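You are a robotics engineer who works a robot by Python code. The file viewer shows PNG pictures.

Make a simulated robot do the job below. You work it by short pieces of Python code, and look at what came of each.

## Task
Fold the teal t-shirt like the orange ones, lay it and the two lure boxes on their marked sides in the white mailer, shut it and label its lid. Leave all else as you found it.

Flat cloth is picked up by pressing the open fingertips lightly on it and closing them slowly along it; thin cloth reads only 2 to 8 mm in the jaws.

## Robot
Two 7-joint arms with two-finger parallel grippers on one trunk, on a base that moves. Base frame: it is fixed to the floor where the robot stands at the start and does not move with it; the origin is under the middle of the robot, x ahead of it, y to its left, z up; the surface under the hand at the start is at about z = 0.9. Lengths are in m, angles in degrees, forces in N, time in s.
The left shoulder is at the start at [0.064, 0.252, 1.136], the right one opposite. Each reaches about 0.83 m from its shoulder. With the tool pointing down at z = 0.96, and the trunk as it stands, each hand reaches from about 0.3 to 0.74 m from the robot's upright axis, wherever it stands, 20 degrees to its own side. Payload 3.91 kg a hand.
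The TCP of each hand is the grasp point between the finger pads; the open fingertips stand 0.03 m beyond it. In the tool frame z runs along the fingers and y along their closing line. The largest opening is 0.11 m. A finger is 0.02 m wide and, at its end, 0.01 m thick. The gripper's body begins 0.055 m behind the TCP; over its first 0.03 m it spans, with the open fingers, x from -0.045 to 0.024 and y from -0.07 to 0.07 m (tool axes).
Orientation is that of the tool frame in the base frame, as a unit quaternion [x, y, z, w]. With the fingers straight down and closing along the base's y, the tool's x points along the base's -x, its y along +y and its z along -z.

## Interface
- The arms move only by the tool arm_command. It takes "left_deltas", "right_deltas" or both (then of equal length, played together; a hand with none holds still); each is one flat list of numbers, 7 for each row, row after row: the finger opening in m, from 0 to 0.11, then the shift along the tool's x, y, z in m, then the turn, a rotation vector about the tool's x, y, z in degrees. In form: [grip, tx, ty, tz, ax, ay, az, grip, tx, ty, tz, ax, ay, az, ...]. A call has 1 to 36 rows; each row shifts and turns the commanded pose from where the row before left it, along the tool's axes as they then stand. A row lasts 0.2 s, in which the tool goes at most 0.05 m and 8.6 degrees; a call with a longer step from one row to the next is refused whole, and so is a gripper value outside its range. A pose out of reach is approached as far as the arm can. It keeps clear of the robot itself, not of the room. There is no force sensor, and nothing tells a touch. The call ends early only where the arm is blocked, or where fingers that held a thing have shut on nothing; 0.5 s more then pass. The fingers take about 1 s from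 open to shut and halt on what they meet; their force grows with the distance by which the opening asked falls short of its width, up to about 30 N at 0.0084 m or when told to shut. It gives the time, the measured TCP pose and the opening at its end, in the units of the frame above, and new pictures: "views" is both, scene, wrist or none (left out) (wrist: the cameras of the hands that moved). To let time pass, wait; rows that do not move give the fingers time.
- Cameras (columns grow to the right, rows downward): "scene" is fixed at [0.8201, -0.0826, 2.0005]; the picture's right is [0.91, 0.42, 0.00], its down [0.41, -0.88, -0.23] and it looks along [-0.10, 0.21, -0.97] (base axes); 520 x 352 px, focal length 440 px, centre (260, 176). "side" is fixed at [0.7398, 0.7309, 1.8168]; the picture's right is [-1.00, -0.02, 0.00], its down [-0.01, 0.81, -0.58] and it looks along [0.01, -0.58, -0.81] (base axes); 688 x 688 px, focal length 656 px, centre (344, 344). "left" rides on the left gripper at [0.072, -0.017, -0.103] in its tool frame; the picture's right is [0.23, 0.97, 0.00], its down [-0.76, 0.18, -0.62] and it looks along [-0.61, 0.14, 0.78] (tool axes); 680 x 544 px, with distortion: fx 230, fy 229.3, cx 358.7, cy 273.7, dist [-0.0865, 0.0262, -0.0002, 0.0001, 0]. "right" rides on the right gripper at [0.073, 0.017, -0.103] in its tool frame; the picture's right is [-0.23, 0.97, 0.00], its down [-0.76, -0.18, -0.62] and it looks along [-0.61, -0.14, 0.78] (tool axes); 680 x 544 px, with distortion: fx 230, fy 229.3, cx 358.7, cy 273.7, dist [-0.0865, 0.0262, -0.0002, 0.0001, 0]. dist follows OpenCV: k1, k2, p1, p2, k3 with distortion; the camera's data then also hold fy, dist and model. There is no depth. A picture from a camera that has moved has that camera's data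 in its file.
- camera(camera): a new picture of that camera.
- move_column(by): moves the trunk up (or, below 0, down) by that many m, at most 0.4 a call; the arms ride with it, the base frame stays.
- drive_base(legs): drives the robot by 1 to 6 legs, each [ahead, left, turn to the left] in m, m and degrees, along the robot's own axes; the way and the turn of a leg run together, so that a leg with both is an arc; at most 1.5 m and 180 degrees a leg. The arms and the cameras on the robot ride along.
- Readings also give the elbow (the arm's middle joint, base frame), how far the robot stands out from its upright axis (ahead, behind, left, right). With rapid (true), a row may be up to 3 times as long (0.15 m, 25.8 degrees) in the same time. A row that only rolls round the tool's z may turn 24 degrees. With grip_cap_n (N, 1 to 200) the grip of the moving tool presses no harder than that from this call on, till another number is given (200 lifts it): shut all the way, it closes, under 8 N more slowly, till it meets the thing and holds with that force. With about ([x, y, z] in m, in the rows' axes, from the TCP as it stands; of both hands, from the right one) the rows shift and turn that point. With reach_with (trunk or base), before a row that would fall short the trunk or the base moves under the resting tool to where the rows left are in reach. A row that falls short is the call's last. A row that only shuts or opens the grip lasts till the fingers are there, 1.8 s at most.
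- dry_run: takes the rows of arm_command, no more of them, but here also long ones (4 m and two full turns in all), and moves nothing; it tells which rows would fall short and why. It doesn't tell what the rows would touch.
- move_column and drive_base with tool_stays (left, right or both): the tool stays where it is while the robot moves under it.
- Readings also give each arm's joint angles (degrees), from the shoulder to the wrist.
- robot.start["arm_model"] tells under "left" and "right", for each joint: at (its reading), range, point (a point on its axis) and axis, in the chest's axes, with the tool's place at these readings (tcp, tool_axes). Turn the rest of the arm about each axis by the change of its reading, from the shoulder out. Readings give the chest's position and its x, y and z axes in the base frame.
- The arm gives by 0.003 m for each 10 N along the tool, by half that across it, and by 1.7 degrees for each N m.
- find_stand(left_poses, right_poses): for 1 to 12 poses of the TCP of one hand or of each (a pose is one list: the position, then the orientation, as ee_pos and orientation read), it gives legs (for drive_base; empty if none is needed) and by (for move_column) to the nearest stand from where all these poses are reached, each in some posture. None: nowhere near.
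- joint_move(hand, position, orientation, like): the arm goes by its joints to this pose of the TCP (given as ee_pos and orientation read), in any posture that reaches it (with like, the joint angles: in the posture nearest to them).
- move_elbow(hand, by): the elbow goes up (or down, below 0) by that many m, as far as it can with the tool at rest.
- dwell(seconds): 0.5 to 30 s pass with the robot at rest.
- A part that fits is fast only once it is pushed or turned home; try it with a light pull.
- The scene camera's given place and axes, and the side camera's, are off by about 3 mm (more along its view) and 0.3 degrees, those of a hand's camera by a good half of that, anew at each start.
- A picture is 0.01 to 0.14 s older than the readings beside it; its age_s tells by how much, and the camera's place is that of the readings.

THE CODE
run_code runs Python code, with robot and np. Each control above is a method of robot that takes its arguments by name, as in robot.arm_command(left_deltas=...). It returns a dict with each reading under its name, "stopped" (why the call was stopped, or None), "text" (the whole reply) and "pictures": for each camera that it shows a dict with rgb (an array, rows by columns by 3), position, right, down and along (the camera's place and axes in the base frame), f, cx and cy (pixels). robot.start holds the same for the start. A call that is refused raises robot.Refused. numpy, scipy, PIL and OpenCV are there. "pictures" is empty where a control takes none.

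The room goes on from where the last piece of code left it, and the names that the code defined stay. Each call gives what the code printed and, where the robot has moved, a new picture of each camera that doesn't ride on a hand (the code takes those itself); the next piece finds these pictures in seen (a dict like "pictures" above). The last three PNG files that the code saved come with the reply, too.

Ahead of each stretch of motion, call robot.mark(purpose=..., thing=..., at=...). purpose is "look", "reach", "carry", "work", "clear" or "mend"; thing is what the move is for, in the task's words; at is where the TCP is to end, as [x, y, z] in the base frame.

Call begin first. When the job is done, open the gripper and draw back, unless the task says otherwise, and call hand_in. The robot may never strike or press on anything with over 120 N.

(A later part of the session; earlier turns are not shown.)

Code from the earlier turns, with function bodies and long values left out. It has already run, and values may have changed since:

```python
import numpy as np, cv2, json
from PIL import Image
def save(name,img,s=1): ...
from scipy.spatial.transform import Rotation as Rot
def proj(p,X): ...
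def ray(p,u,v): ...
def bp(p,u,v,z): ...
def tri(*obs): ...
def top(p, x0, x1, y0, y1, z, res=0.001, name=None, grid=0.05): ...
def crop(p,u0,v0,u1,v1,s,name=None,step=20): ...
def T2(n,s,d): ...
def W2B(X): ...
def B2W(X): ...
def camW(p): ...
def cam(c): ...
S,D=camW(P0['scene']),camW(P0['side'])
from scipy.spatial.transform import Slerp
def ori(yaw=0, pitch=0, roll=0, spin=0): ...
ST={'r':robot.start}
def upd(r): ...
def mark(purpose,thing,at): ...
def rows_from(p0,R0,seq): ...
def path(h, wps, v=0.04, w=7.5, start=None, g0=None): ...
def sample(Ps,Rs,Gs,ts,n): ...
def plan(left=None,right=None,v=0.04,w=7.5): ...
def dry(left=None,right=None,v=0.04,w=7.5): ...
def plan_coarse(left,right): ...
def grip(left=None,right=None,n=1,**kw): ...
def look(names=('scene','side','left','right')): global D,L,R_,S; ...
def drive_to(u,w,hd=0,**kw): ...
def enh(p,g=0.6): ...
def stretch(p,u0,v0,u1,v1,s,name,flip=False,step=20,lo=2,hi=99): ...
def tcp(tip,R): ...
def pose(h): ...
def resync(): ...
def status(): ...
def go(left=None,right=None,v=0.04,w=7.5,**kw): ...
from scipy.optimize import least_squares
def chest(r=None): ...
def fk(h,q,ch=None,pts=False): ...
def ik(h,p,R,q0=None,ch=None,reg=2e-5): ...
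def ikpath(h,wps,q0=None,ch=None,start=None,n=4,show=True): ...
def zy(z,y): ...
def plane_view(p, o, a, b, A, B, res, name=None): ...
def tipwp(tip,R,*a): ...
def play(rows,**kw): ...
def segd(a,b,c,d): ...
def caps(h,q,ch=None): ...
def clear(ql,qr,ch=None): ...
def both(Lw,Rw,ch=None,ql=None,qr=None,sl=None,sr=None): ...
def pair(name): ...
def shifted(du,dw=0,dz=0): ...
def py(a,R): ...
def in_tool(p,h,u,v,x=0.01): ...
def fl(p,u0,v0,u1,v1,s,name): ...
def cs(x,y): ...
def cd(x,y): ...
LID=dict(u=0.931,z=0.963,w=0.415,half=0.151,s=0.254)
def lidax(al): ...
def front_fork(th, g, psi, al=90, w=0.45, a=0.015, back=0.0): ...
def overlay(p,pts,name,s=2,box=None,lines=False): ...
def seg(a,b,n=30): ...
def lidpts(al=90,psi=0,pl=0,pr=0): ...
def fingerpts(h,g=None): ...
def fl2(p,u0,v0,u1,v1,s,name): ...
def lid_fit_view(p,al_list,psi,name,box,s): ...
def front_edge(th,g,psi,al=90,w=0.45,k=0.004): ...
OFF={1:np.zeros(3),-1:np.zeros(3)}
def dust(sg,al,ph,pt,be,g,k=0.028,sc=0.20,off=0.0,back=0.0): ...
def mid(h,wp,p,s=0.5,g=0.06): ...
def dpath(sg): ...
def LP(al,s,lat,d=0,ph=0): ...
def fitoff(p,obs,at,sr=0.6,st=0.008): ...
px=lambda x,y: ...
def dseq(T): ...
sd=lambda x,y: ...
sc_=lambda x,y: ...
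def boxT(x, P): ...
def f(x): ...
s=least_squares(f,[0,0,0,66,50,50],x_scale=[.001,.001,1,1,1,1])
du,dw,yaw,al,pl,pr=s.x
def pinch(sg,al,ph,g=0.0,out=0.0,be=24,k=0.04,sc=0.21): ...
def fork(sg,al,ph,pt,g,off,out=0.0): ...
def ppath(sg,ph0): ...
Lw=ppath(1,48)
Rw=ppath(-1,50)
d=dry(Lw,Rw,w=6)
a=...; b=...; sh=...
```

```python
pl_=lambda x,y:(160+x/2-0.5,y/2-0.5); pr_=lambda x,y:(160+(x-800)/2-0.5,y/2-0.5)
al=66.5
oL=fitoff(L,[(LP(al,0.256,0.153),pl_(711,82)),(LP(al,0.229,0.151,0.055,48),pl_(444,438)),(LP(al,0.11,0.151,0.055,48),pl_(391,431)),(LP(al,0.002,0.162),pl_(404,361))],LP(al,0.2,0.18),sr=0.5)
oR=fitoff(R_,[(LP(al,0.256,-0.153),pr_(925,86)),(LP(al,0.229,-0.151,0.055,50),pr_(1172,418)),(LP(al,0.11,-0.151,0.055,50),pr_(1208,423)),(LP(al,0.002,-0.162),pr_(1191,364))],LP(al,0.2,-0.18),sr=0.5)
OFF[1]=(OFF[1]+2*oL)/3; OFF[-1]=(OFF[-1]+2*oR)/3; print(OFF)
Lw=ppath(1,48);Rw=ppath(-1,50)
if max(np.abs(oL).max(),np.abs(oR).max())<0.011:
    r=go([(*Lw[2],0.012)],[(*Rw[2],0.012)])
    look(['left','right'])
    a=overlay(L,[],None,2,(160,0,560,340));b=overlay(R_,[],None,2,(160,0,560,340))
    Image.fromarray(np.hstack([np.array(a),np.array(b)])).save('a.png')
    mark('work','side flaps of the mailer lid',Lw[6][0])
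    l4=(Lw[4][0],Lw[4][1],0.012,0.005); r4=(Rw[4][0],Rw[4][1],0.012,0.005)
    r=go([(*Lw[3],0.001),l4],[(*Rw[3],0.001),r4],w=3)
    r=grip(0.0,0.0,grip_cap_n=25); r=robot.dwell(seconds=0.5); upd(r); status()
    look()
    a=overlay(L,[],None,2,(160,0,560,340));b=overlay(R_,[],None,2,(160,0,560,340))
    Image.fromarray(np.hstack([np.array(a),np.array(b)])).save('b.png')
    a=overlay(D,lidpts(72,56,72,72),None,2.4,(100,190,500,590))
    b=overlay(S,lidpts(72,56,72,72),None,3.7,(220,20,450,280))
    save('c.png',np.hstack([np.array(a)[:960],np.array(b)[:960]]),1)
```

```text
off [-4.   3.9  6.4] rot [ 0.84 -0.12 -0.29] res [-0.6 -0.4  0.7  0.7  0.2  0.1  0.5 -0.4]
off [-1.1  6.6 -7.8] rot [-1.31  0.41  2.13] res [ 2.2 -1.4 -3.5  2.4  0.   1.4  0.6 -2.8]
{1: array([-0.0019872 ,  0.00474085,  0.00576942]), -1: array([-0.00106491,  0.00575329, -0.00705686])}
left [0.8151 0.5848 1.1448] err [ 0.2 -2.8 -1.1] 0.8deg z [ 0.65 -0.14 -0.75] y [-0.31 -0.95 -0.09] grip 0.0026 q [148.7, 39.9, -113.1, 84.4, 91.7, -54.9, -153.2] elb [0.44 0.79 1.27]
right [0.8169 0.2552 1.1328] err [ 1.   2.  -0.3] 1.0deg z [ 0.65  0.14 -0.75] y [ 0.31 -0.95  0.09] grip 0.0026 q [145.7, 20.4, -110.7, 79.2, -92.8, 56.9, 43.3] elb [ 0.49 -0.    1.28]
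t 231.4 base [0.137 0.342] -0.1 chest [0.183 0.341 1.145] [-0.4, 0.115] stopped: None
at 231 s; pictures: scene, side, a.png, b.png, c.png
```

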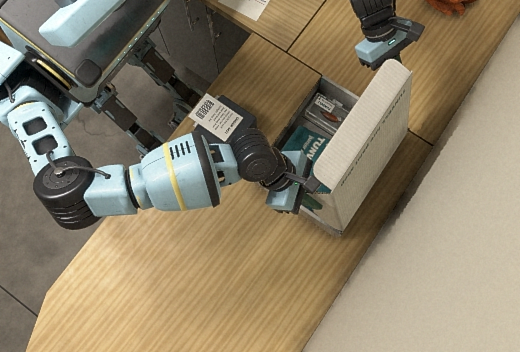

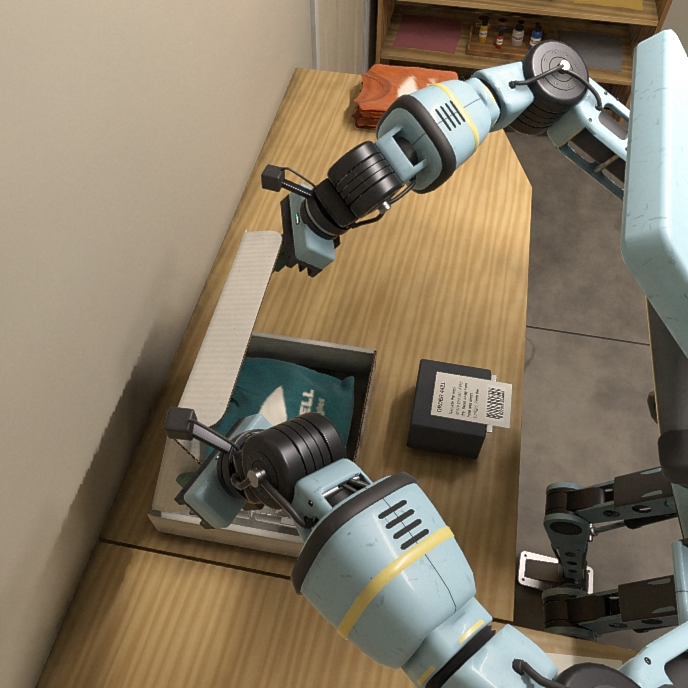

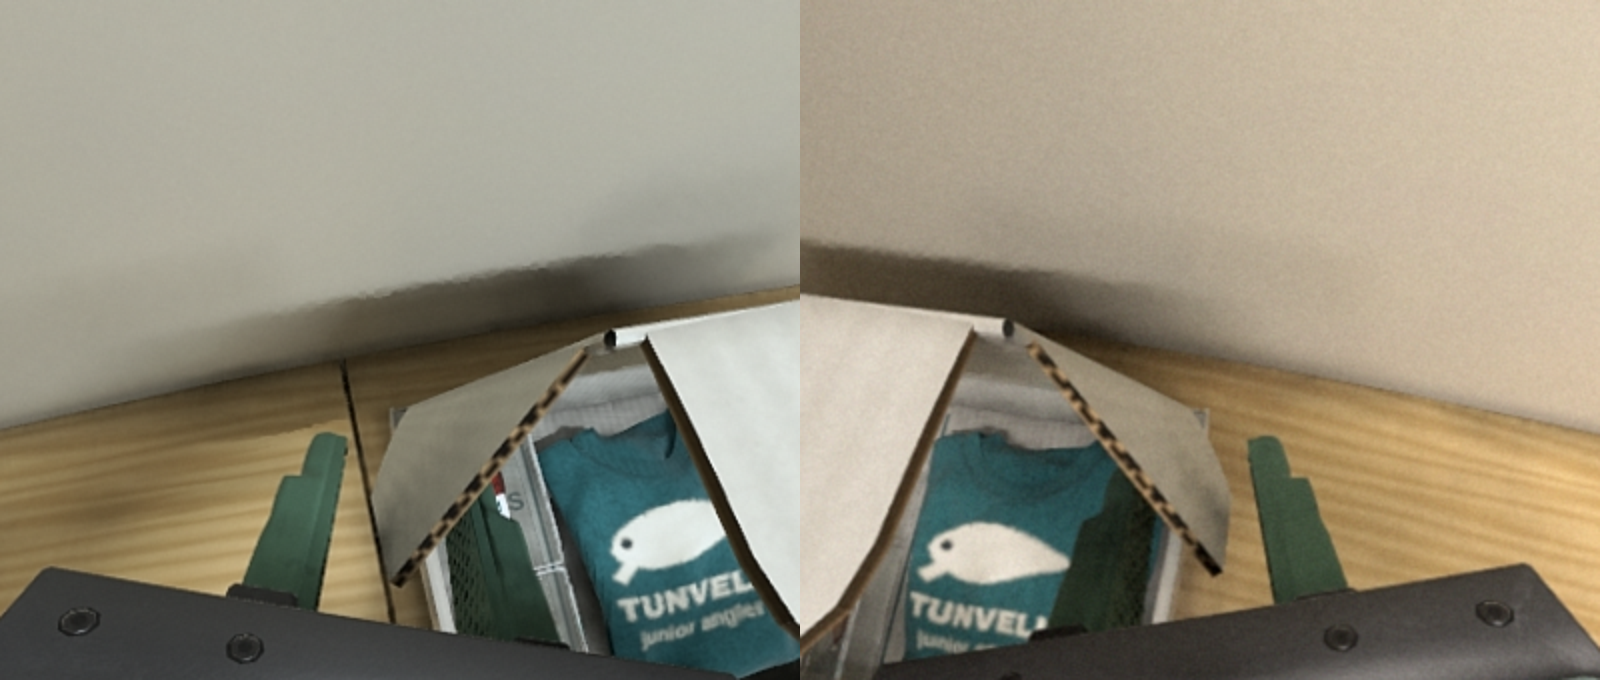

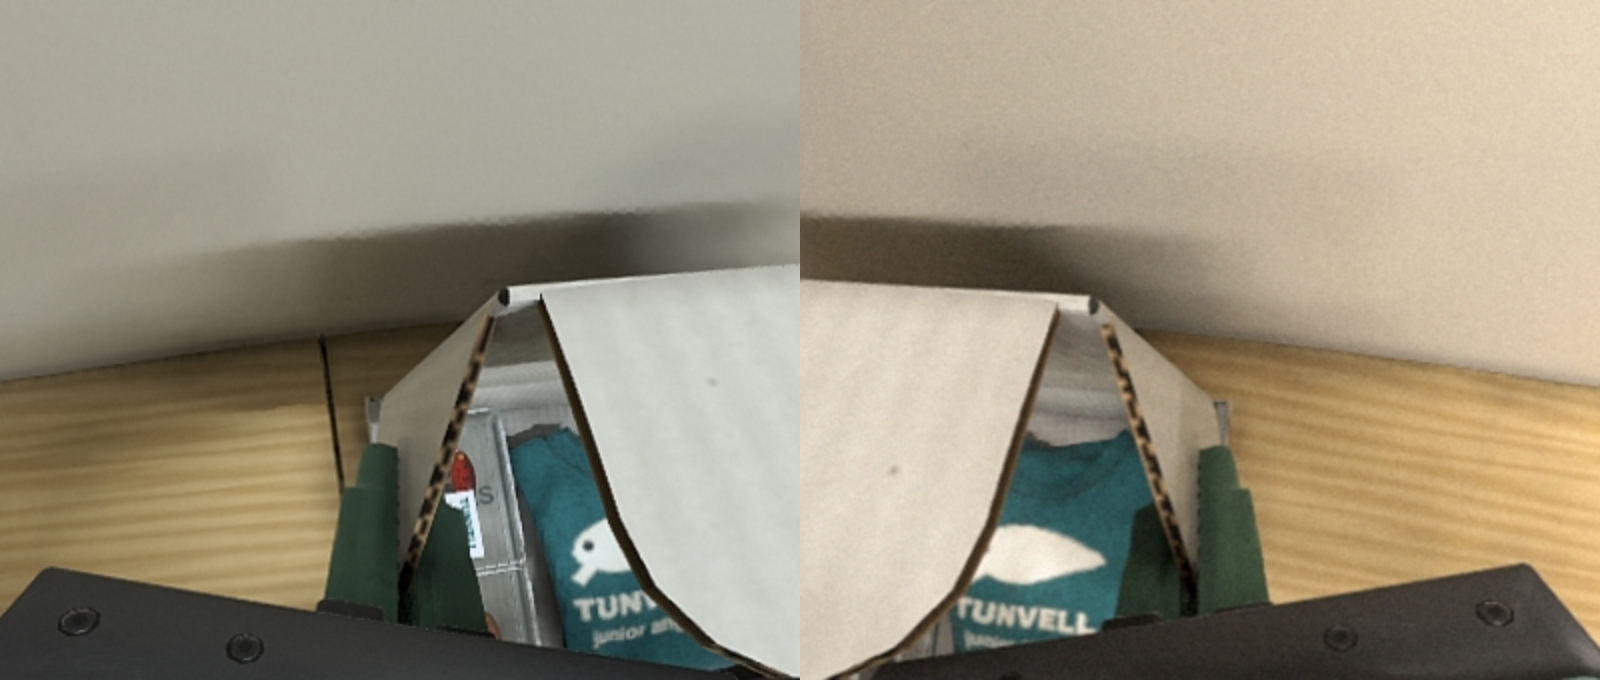

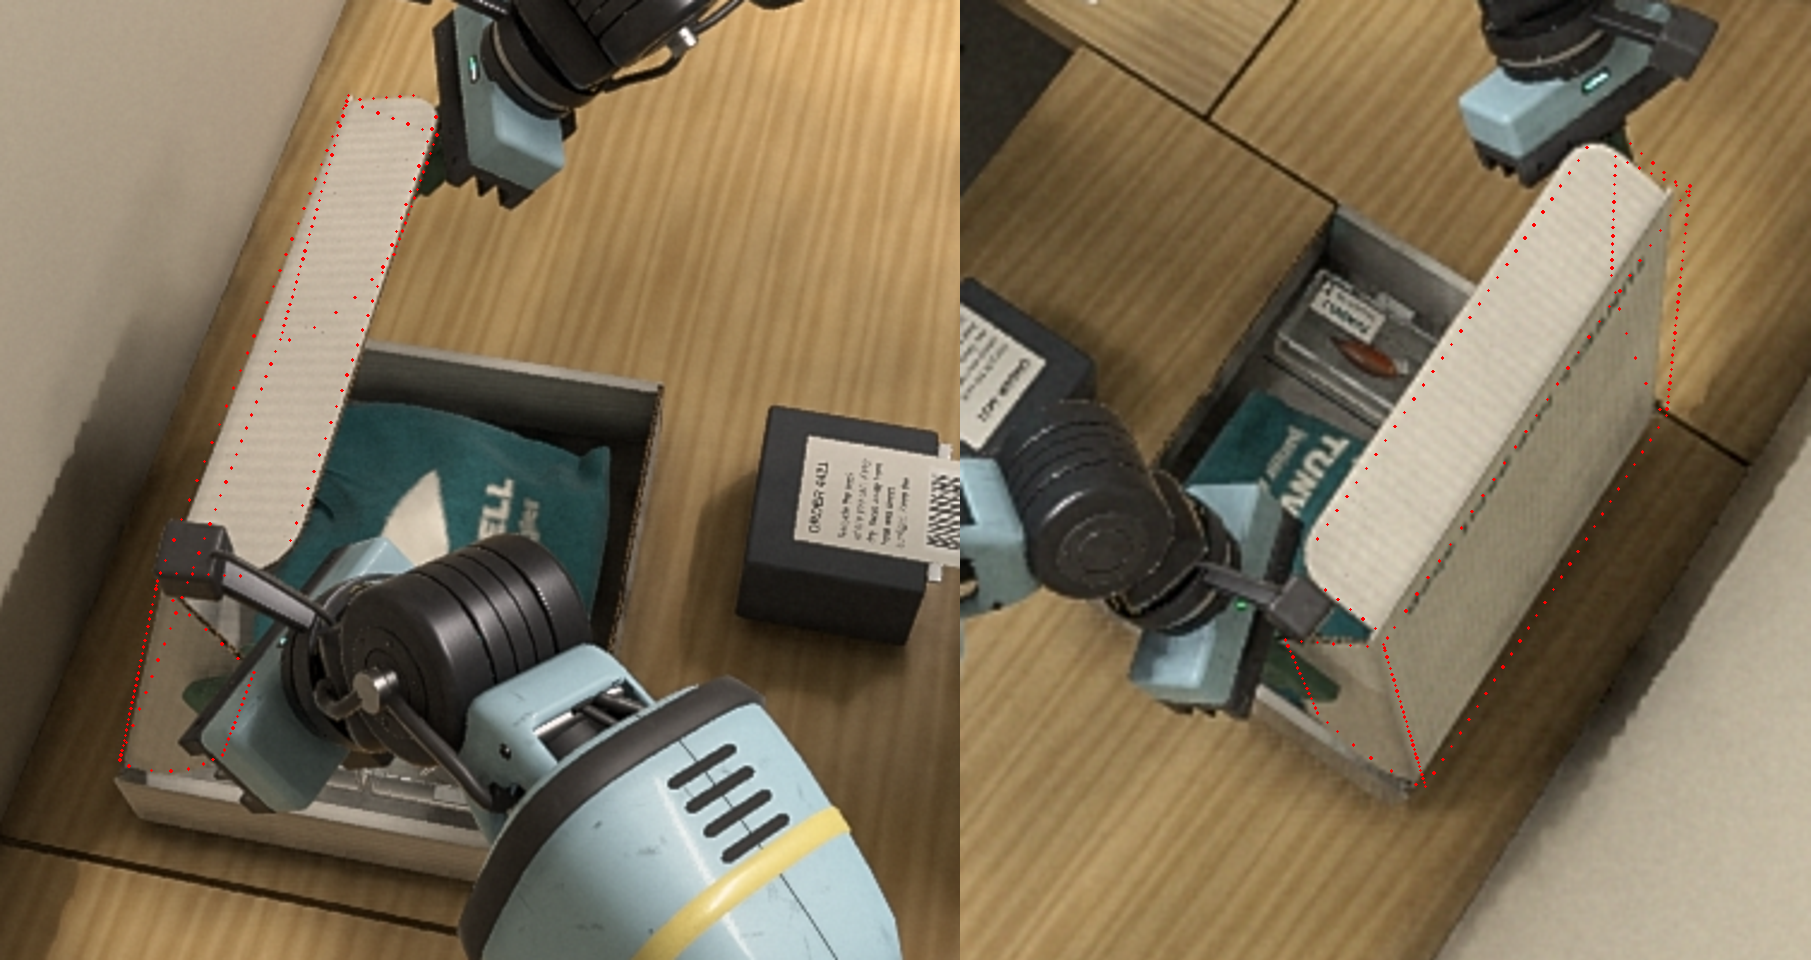

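```python
OFF[1]+=[0,-0.002,0]; OFF[-1]+=[0,0.0015,0]
def pseq(T): return [[(*pinch(sg,a,ph),v) for a,ph,v in T] for sg in(1,-1)]
Lw,Rw=pseq([(72.5,83,0.008),(68,93,0.01),(55,95,0.018),(42,95,0.018),(30,95,0.015)])
d=dry(Lw,Rw,w=5)
if 'every row' in d['text']:
    mark('work','lid of the mailer',Lw[-1][0])
    r=go(Lw[:4],Rw[:4],w=5); status()
    look()
    a=overlay(L,[],None,2,(160,0,560,340));b=overlay(R_,[],None,2,(160,0,560,340))
    Image.fromarray(np.hstack([np.array(a),np.array(b)])).save('b.png')
    a=overlay(D,lidpts(42,56,94,94),None,2.4,(100,190,500,590))
    b=overlay(S,lidpts(42,56,94,94),None,3.7,(220,20,450,280))
    save('c.png',np.hstack([np.array(a)[:960],np.array(b)[:960]]),1)
```

```text
13 rows: every row is in reach
left [0.7408 0.5666 1.0654] err [ 1.2  1.2 -1. ] 0.7deg z [ 0.95  0.04 -0.3 ] y [ 0.06 -1.    0.06] grip 0.0026 q [139.3, 47.8, -119.4, 122.3, 18.6, -68.2, -73.5] elb [0.43 0.82 1.22]
right [0.7411 0.274  1.055 ] err [ 0.6 -0.8  1.4] 0.8deg z [ 0.95 -0.03 -0.31] y [-0.05 -1.   -0.08] grip 0.0026 q [142.9, 16.8, -123.4, 112.1, -150.6, 76.7, 123.4] elb [0.5  0.02 1.26]
t 234.0 base [0.137 0.342] -0.1 chest [0.182 0.341 1.145] [-0.4, 0.115] stopped: None
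at 234 s; pictures: scene, side, b.png, c.png
```

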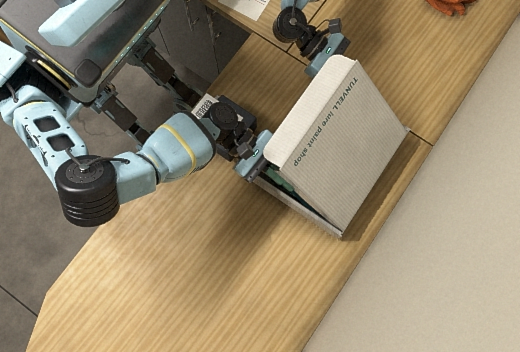

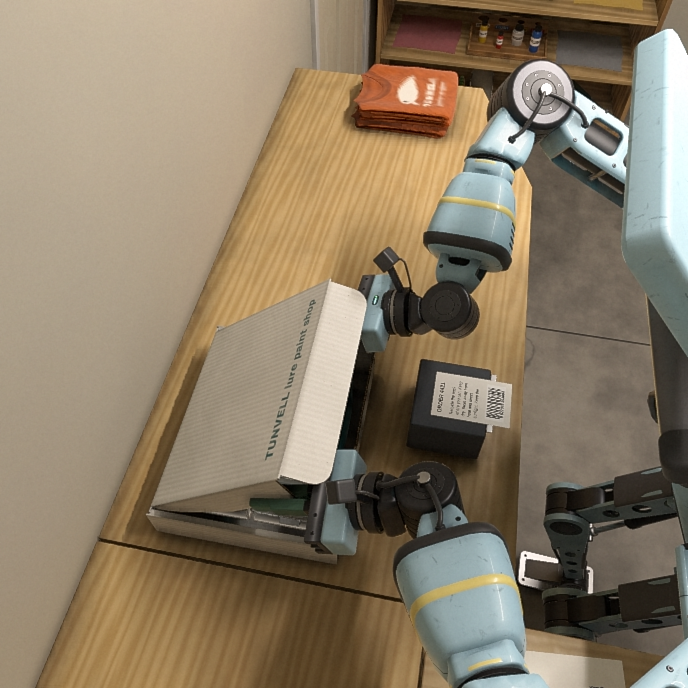

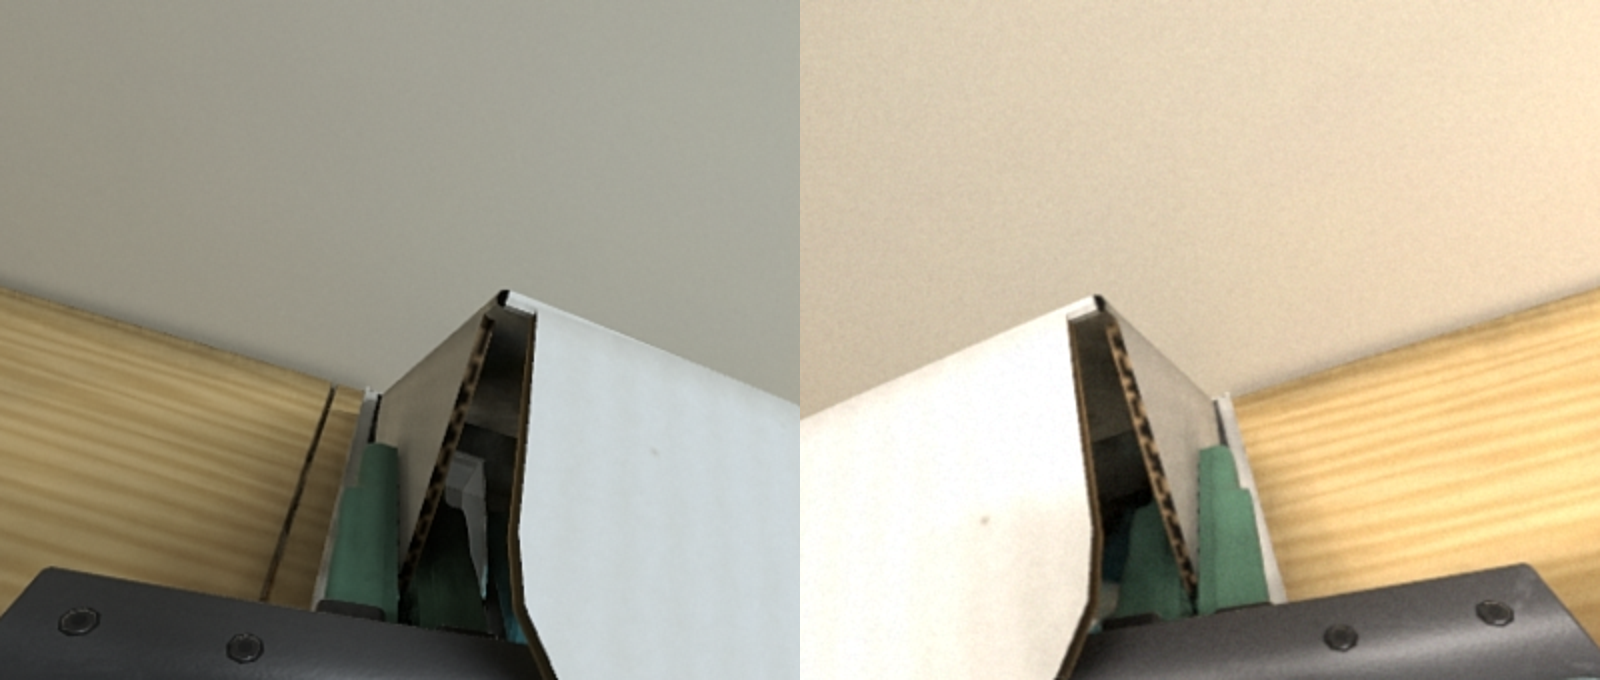

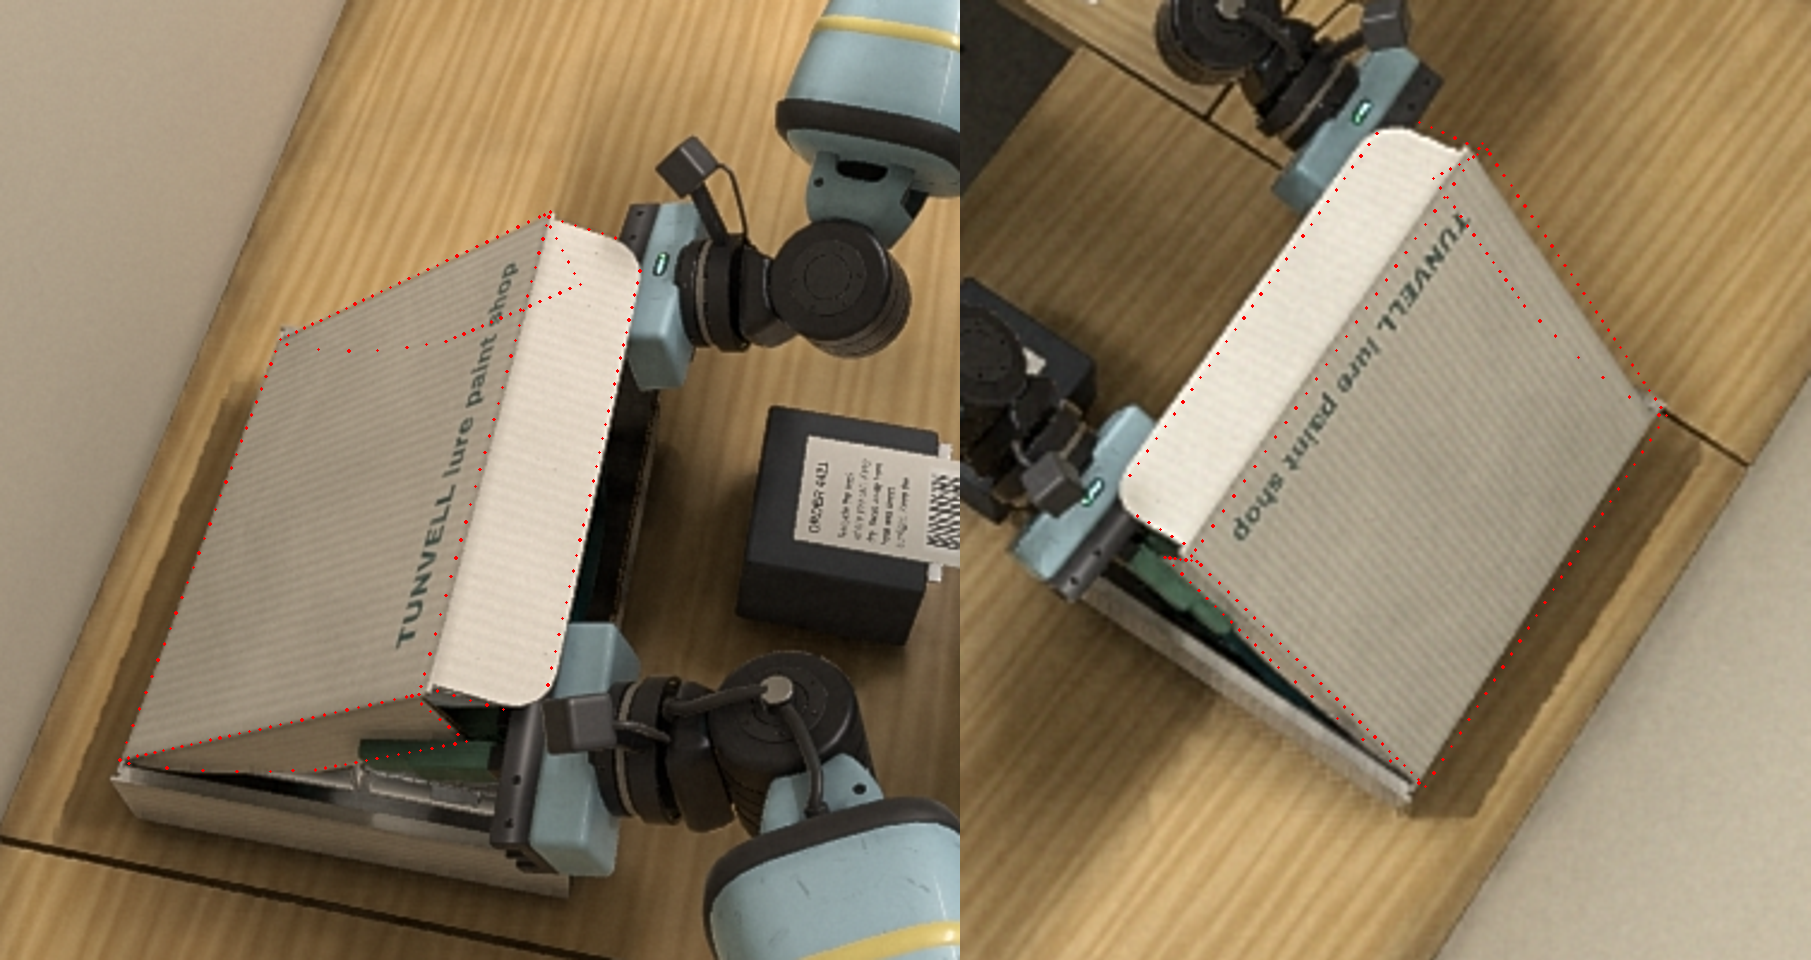

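```python
r=go(Lw[4:],Rw[4:],w=5); status()
look()
a=overlay(L,[],None,2,(160,0,560,340));b=overlay(R_,[],None,2,(160,0,560,340))
Image.fromarray(np.hstack([np.array(a),np.array(b)])).save('b.png')
a=overlay(D,lidpts(30,56,94,94),None,2.4,(100,190,500,590))
b=overlay(S,lidpts(30,56,94,94),None,3.7,(220,20,450,280))
save('c.png',np.hstack([np.array(a)[:960],np.array(b)[:960]]),1)
OR=np.array([0.0,0.003,-0.003])
def strad_U(al,th,g,s=0.225,h=0.0,w=0.415):
    es,n=lidax(al); U=np.array([LID['u'],w,LID['z']])+OR+s*es-(0.003+h)*n
    R=ori(0,th,0,-90); y=np.array([np.cos(np.radians(th)),0,np.sin(np.radians(th))])
    return (U-0.03*R[:,2]-g/2*y,R,g)
p,R=pose('right')
R1=(p-0.05*R[:,2]+[0,-0.001,0.004],R,0.018)
Rm=Slerp([0,1],Rot.from_matrix([R,strad_U(30,20,0.09)[1]]))
Rw=[R1,(p-0.075*R[:,2]+[0,-0.025,0.012],Rm(0.1).as_matrix(),0.02),(np.array([0.635,0.23,1.09]),Rm(0.35).as_matrix(),0.03),(np.array([0.655,0.32,1.15]),Rm(0.72).as_matrix(),0.07),strad_U(30,20,0.09,h=0.025),strad_U(30,20,0.09)]
ql=np.array(ST['r']['left_joint angles']); q=None; st=None
for x in Rw:
    q=ikpath('right',[x],q,None,st); st=x[:2]; print('  clear %.3f'%clear(ql,q))
d=dry(right=Rw)
```

```text
left [0.7253 0.5673 1.0245] err [ 1.9  1.8 -1.7] 1.1deg z [ 0.99  0.05 -0.1 ] y [ 0.06 -1.    0.07] grip 0.0026 q [128.7, 47.7, -122.0, 124.8, -6.0, -77.9, -63.0] elb [0.44 0.82 1.17]
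right [0.7251 0.274  1.0147] err [ 0.8 -0.9  1.3] 0.9deg z [ 0.99 -0.02 -0.1 ] y [-0.03 -1.   -0.08] grip 0.0026 q [140.6, 9.1, -134.9, 114.3, -164.6, 88.1, 140.4] elb [0.51 0.06 1.25]
t 235.0 base [0.137 0.342] -0.1 chest [0.183 0.342 1.144] [-0.4, 0.115] stopped: None
right [0.675 0.276 1.023] [ 142.    8. -133.  124. -161.   97.  141.] err 0.000 0.0 elb [0.51 0.06 1.26]
  clear 0.093
right [0.65  0.253 1.033] [ 148.   15. -134.  133. -162.   91.  132.] err 0.000 0.0 elb [0.49 0.02 1.28]
  clear 0.132
right [0.635 0.23  1.09 ] [ 164.   32. -130.  137. -144.   61.   95.] err 0.000 0.0 elb [ 0.42 -0.07  1.34]
  clear 0.190
right [0.655 0.32  1.15 ] [ 166.   19. -117.  108.  -84.   54.   20.] err 0.000 0.0 elb [0.42 0.01 1.37]
  clear 0.148
right [0.691 0.418 1.111] [ 154.   -6. -115.   70.  -64.   72.  -22.] err 0.000 0.0 elb [0.47 0.15 1.32]
  clear 0.059
right [0.679 0.418 1.089] [ 153.   -5. -116.   75.  -66.   69.  -18.] err 0.000 0.0 elb [0.47 0.15 1.32]
  clear 0.045
17 rows: every row is in reach
at 235 s; pictures: scene, side, b.png, c.png
```

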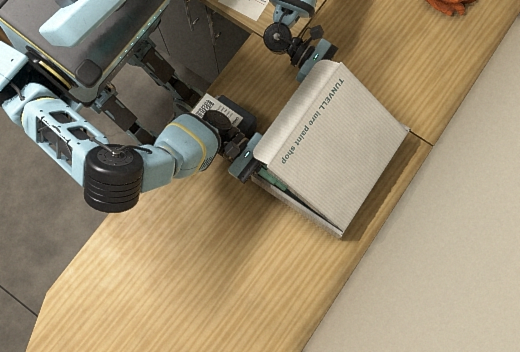

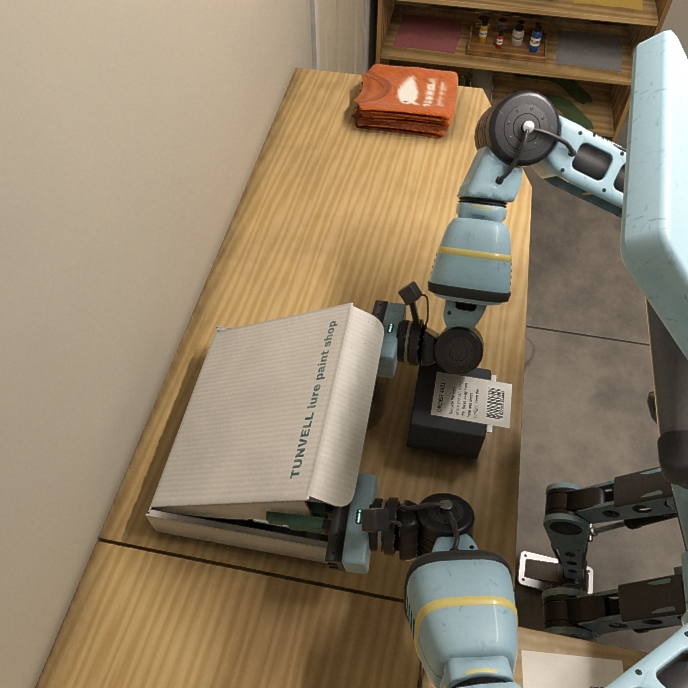

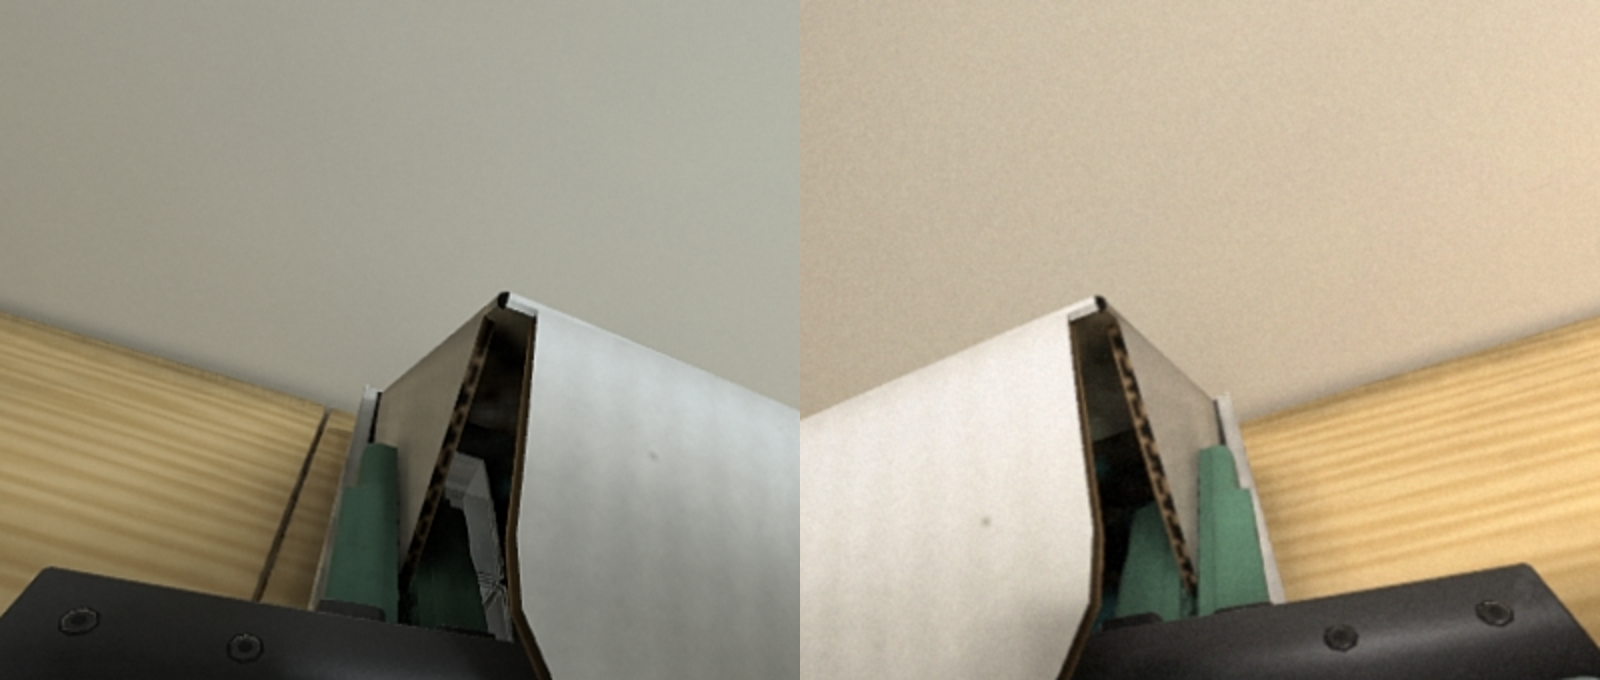

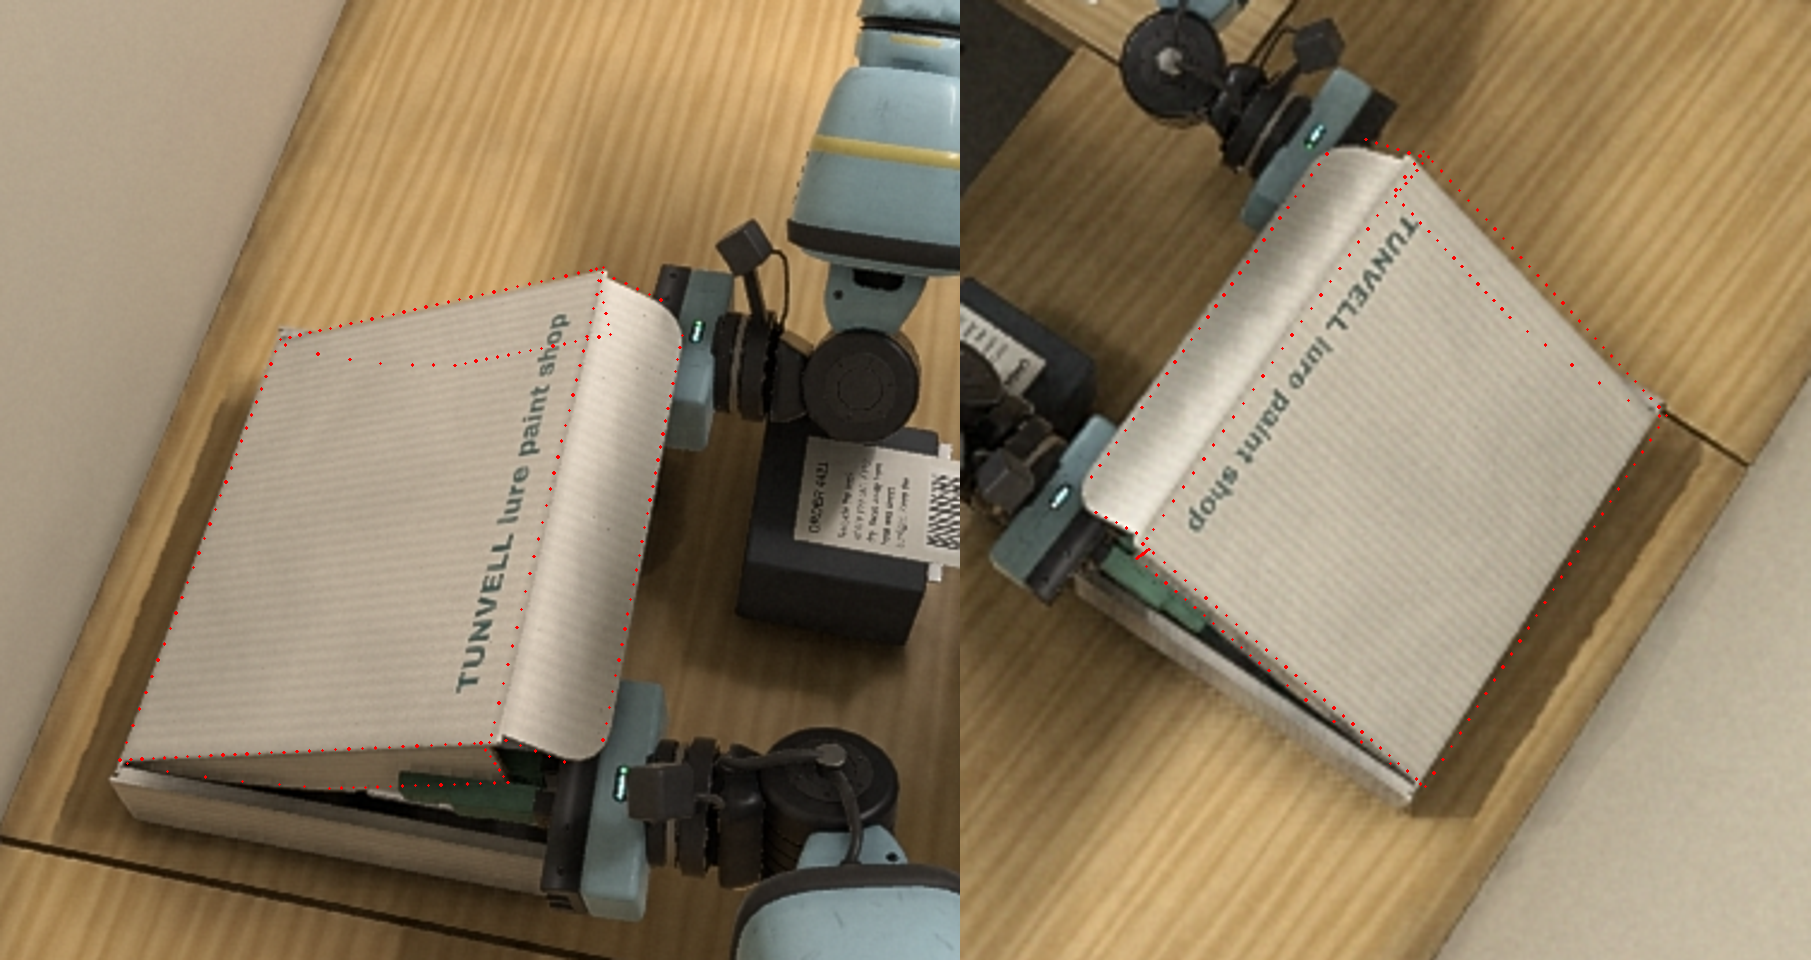

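```python
Lw,Rw=pseq([(30,87,0.006)])
r=go(Lw,Rw,w=4); status()
mark('clear','right side flap of the mailer lid',[0.65,0.25,1.035])
r=grip(right=0.018)
p,R=pose('right'); p0,R0_=pinch(-1,30,92)[:2]
Rm=Slerp([0,1],Rot.from_matrix([R,strad_U(30,20,0.09)[1]]))
Rw=[(p-0.05*R[:,2]+[0,0,0.003],R,0.018,0.025),(p-0.078*R[:,2]+[0,-0.022,0.012],Rm(0.1).as_matrix(),0.02,0.03),(np.array([0.632,0.225,1.105]),Rm(0.38).as_matrix(),0.03),(np.array([0.655,0.32,1.165]),Rm(0.72).as_matrix(),0.07),strad_U(30,20,0.09,h=0.022)]
d=dry(right=Rw)
if 'every row' in d['text']:
    mark('reach','lid of the mailer',strad_U(30,20,0.09)[0])
    r=go(right=Rw); status()
    look()
    overlay(R_,sh(lidpts(30,56,87,87),OR)+fingerpts('right'),'b.png',1.6)
    a=overlay(D,lidpts(30,56,87,87)+fingerpts('right'),None,2.4,(100,190,500,590))
    b=overlay(S,lidpts(30,56,87,87)+fingerpts('right'),None,3.7,(220,20,450,280))
    save('c.png',np.hstack([np.array(a)[:960],np.array(b)[:960]]),1)
```

```text
left [0.725  0.5731 1.0245] err [ 1.5  0.5 -1.7] 1.3deg z [ 0.99  0.   -0.1 ] y [-0.   -1.   -0.04] grip 0.0027 q [129.1, 50.3, -122.9, 125.0, -8.3, -73.0, -69.5] elb [0.43 0.83 1.17]
right [0.7245 0.2675 1.015 ] err [ 0.1 -0.3  1.6] 0.8deg z [ 0.99  0.03 -0.1 ] y [ 0.03 -1.    0.04] grip 0.0026 q [146.1, 5.5, -142.6, 116.0, -164.6, 83.6, 141.9] elb [0.5  0.08 1.28]
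t 236.0 base [0.137 0.342] -0.1 chest [0.182 0.342 1.145] [-0.4, 0.115] stopped: None
16 rows: every row is in reach
left [0.7247 0.5738 1.0246] err [ 1.2  1.2 -1.6] 0.4deg z [ 0.99 -0.02 -0.11] y [-0.02 -1.   -0.04] grip 0.0026 q [128.7, 51.6, -122.1, 125.3, -8.6, -70.9, -70.2] elb [0.42 0.84 1.17]
right [0.6914 0.4172 1.108 ] err [ 1.4 -0.8  0. ] 0.6deg z [ 0.33  0.   -0.94] y [0.94 0.   0.33] grip 0.0902 q [144.4, -3.2, -102.0, 70.0, -78.1, 81.1, -18.9] elb [0.5  0.14 1.28]
t 240.3 base [0.137 0.342] -0.1 chest [0.182 0.342 1.145] [-0.4, 0.115] stopped: None
at 240 s; pictures: scene, side, b.png, c.png
```

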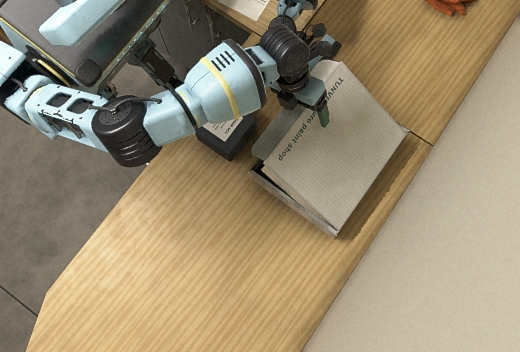

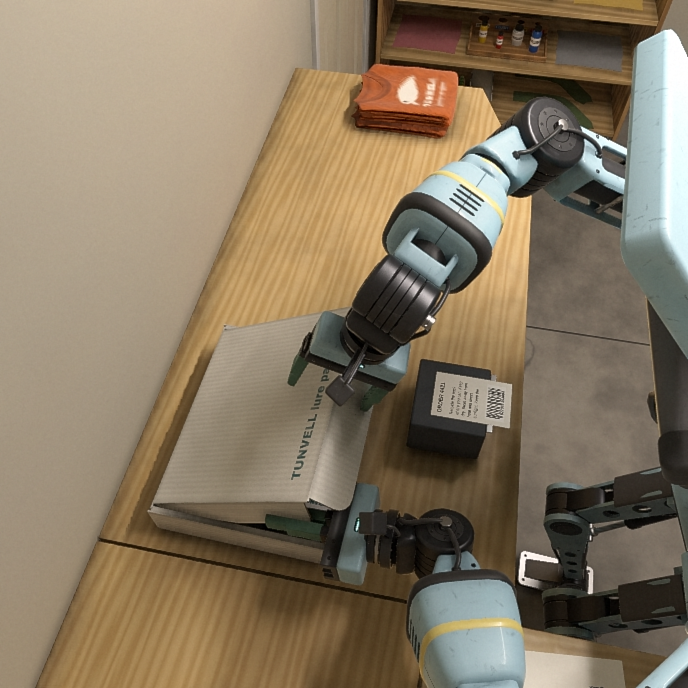

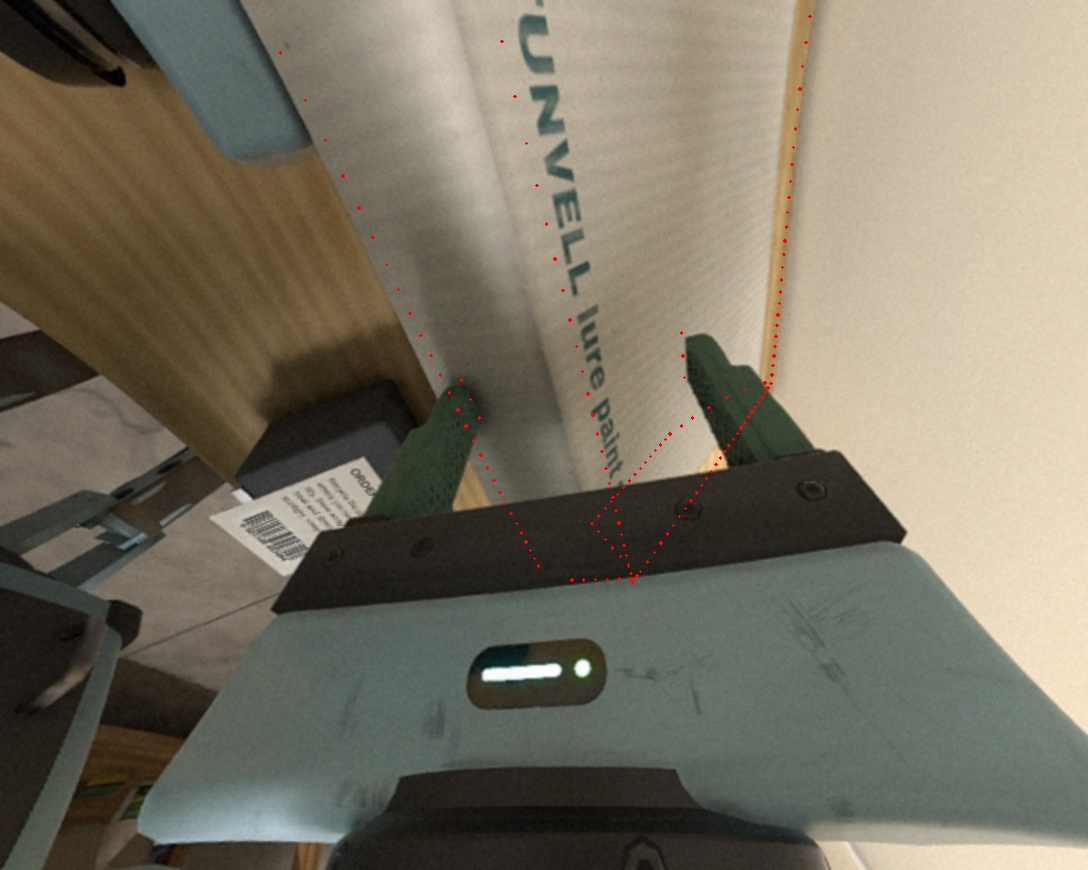

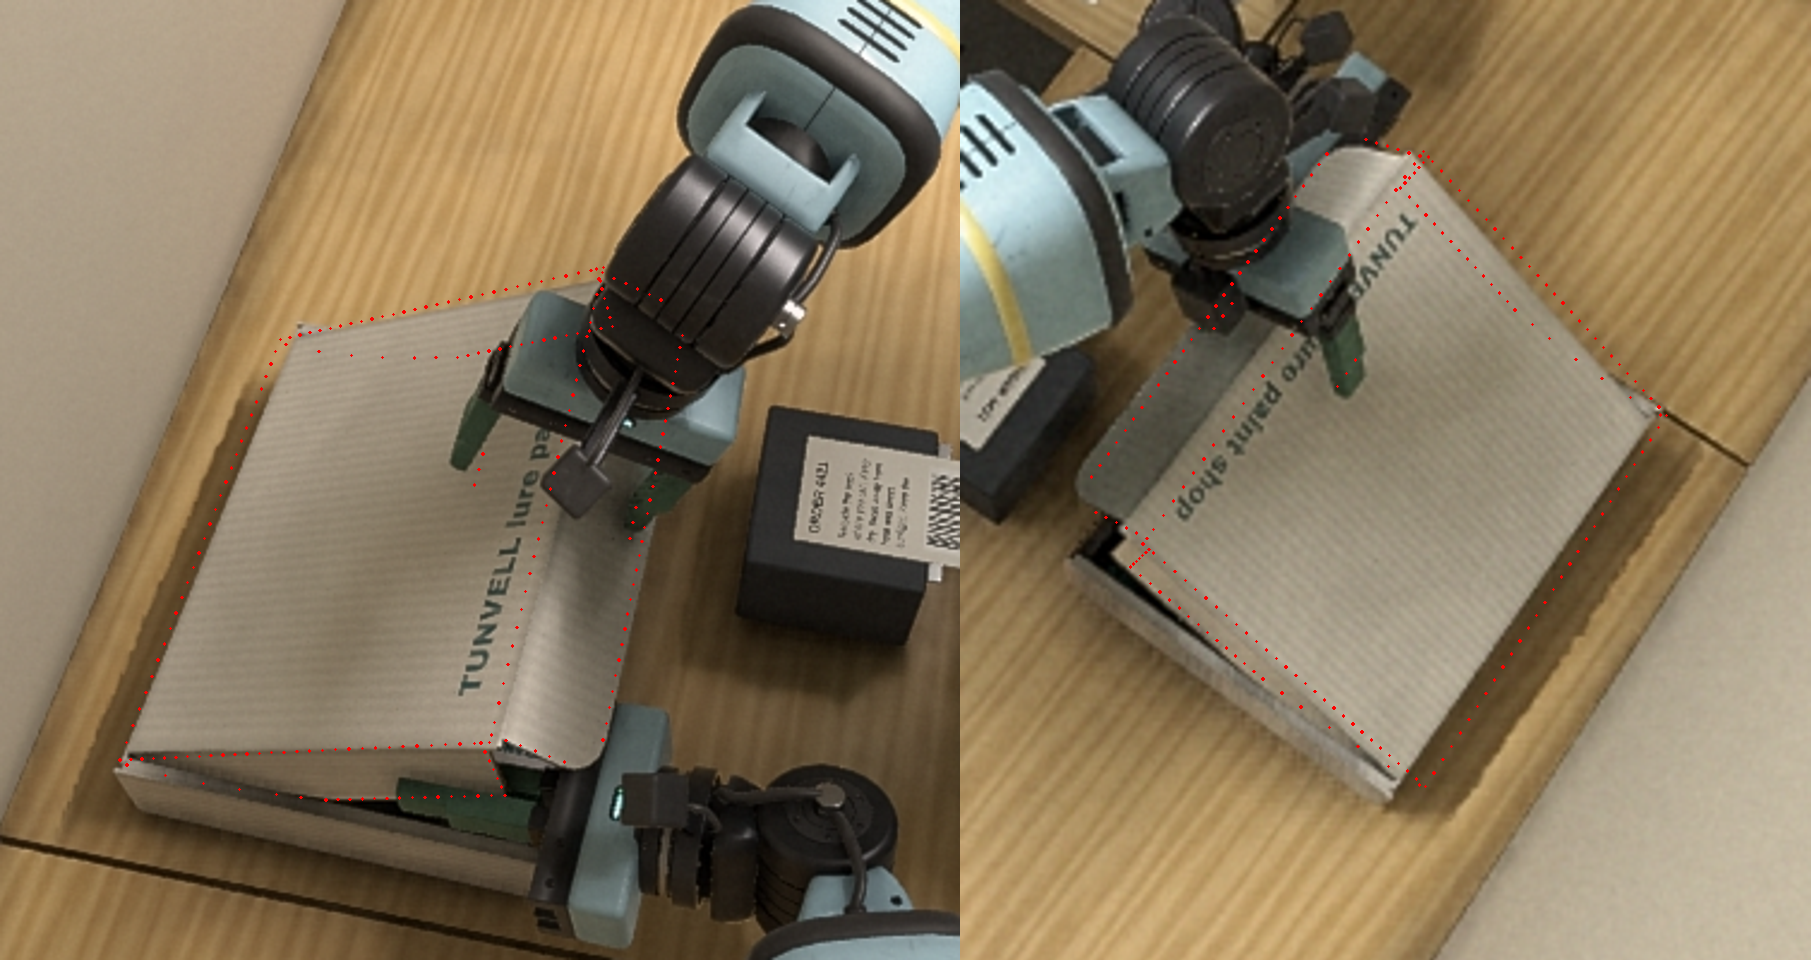

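```python
a=crop(D,275,340,395,430,8,None,10); a.save('a.png')
b=crop(S,295,85,355,145,14,None,10); b.save('b.png')
c=crop(R_,230,150,500,330,4,None,20); c.save('c.png')
print(proj(D,np.array(fingerpts('right')[0])).round(1)); print(proj(S,np.array(fingerpts('right')[0])).round(1)); print(np.array(fingerpts('right')[0]).round(4)); print(R_['position'])
```

```text
[[364.5 400.8]
 [300.7 378.7]
 [363.2 407.3]
 [299.  385.1]
 [361.9 413.8]
 [297.3 391.6]]
[[288.1 108.4]
 [321.5 123.9]
 [290.6 105. ]
 [324.  120.4]
 [293.  101.6]
 [326.5 116.8]]
[[0.6589 0.407  1.0647]
 [0.7439 0.4075 1.0947]
 [0.6588 0.417  1.0647]
 [0.7439 0.4175 1.0947]
 [0.6588 0.427  1.0647]
 [0.7438 0.4275 1.0947]]
[0.67321988 0.48954063 1.2115    ]
at 240 s; pictures: a.png, b.png, c.png
```

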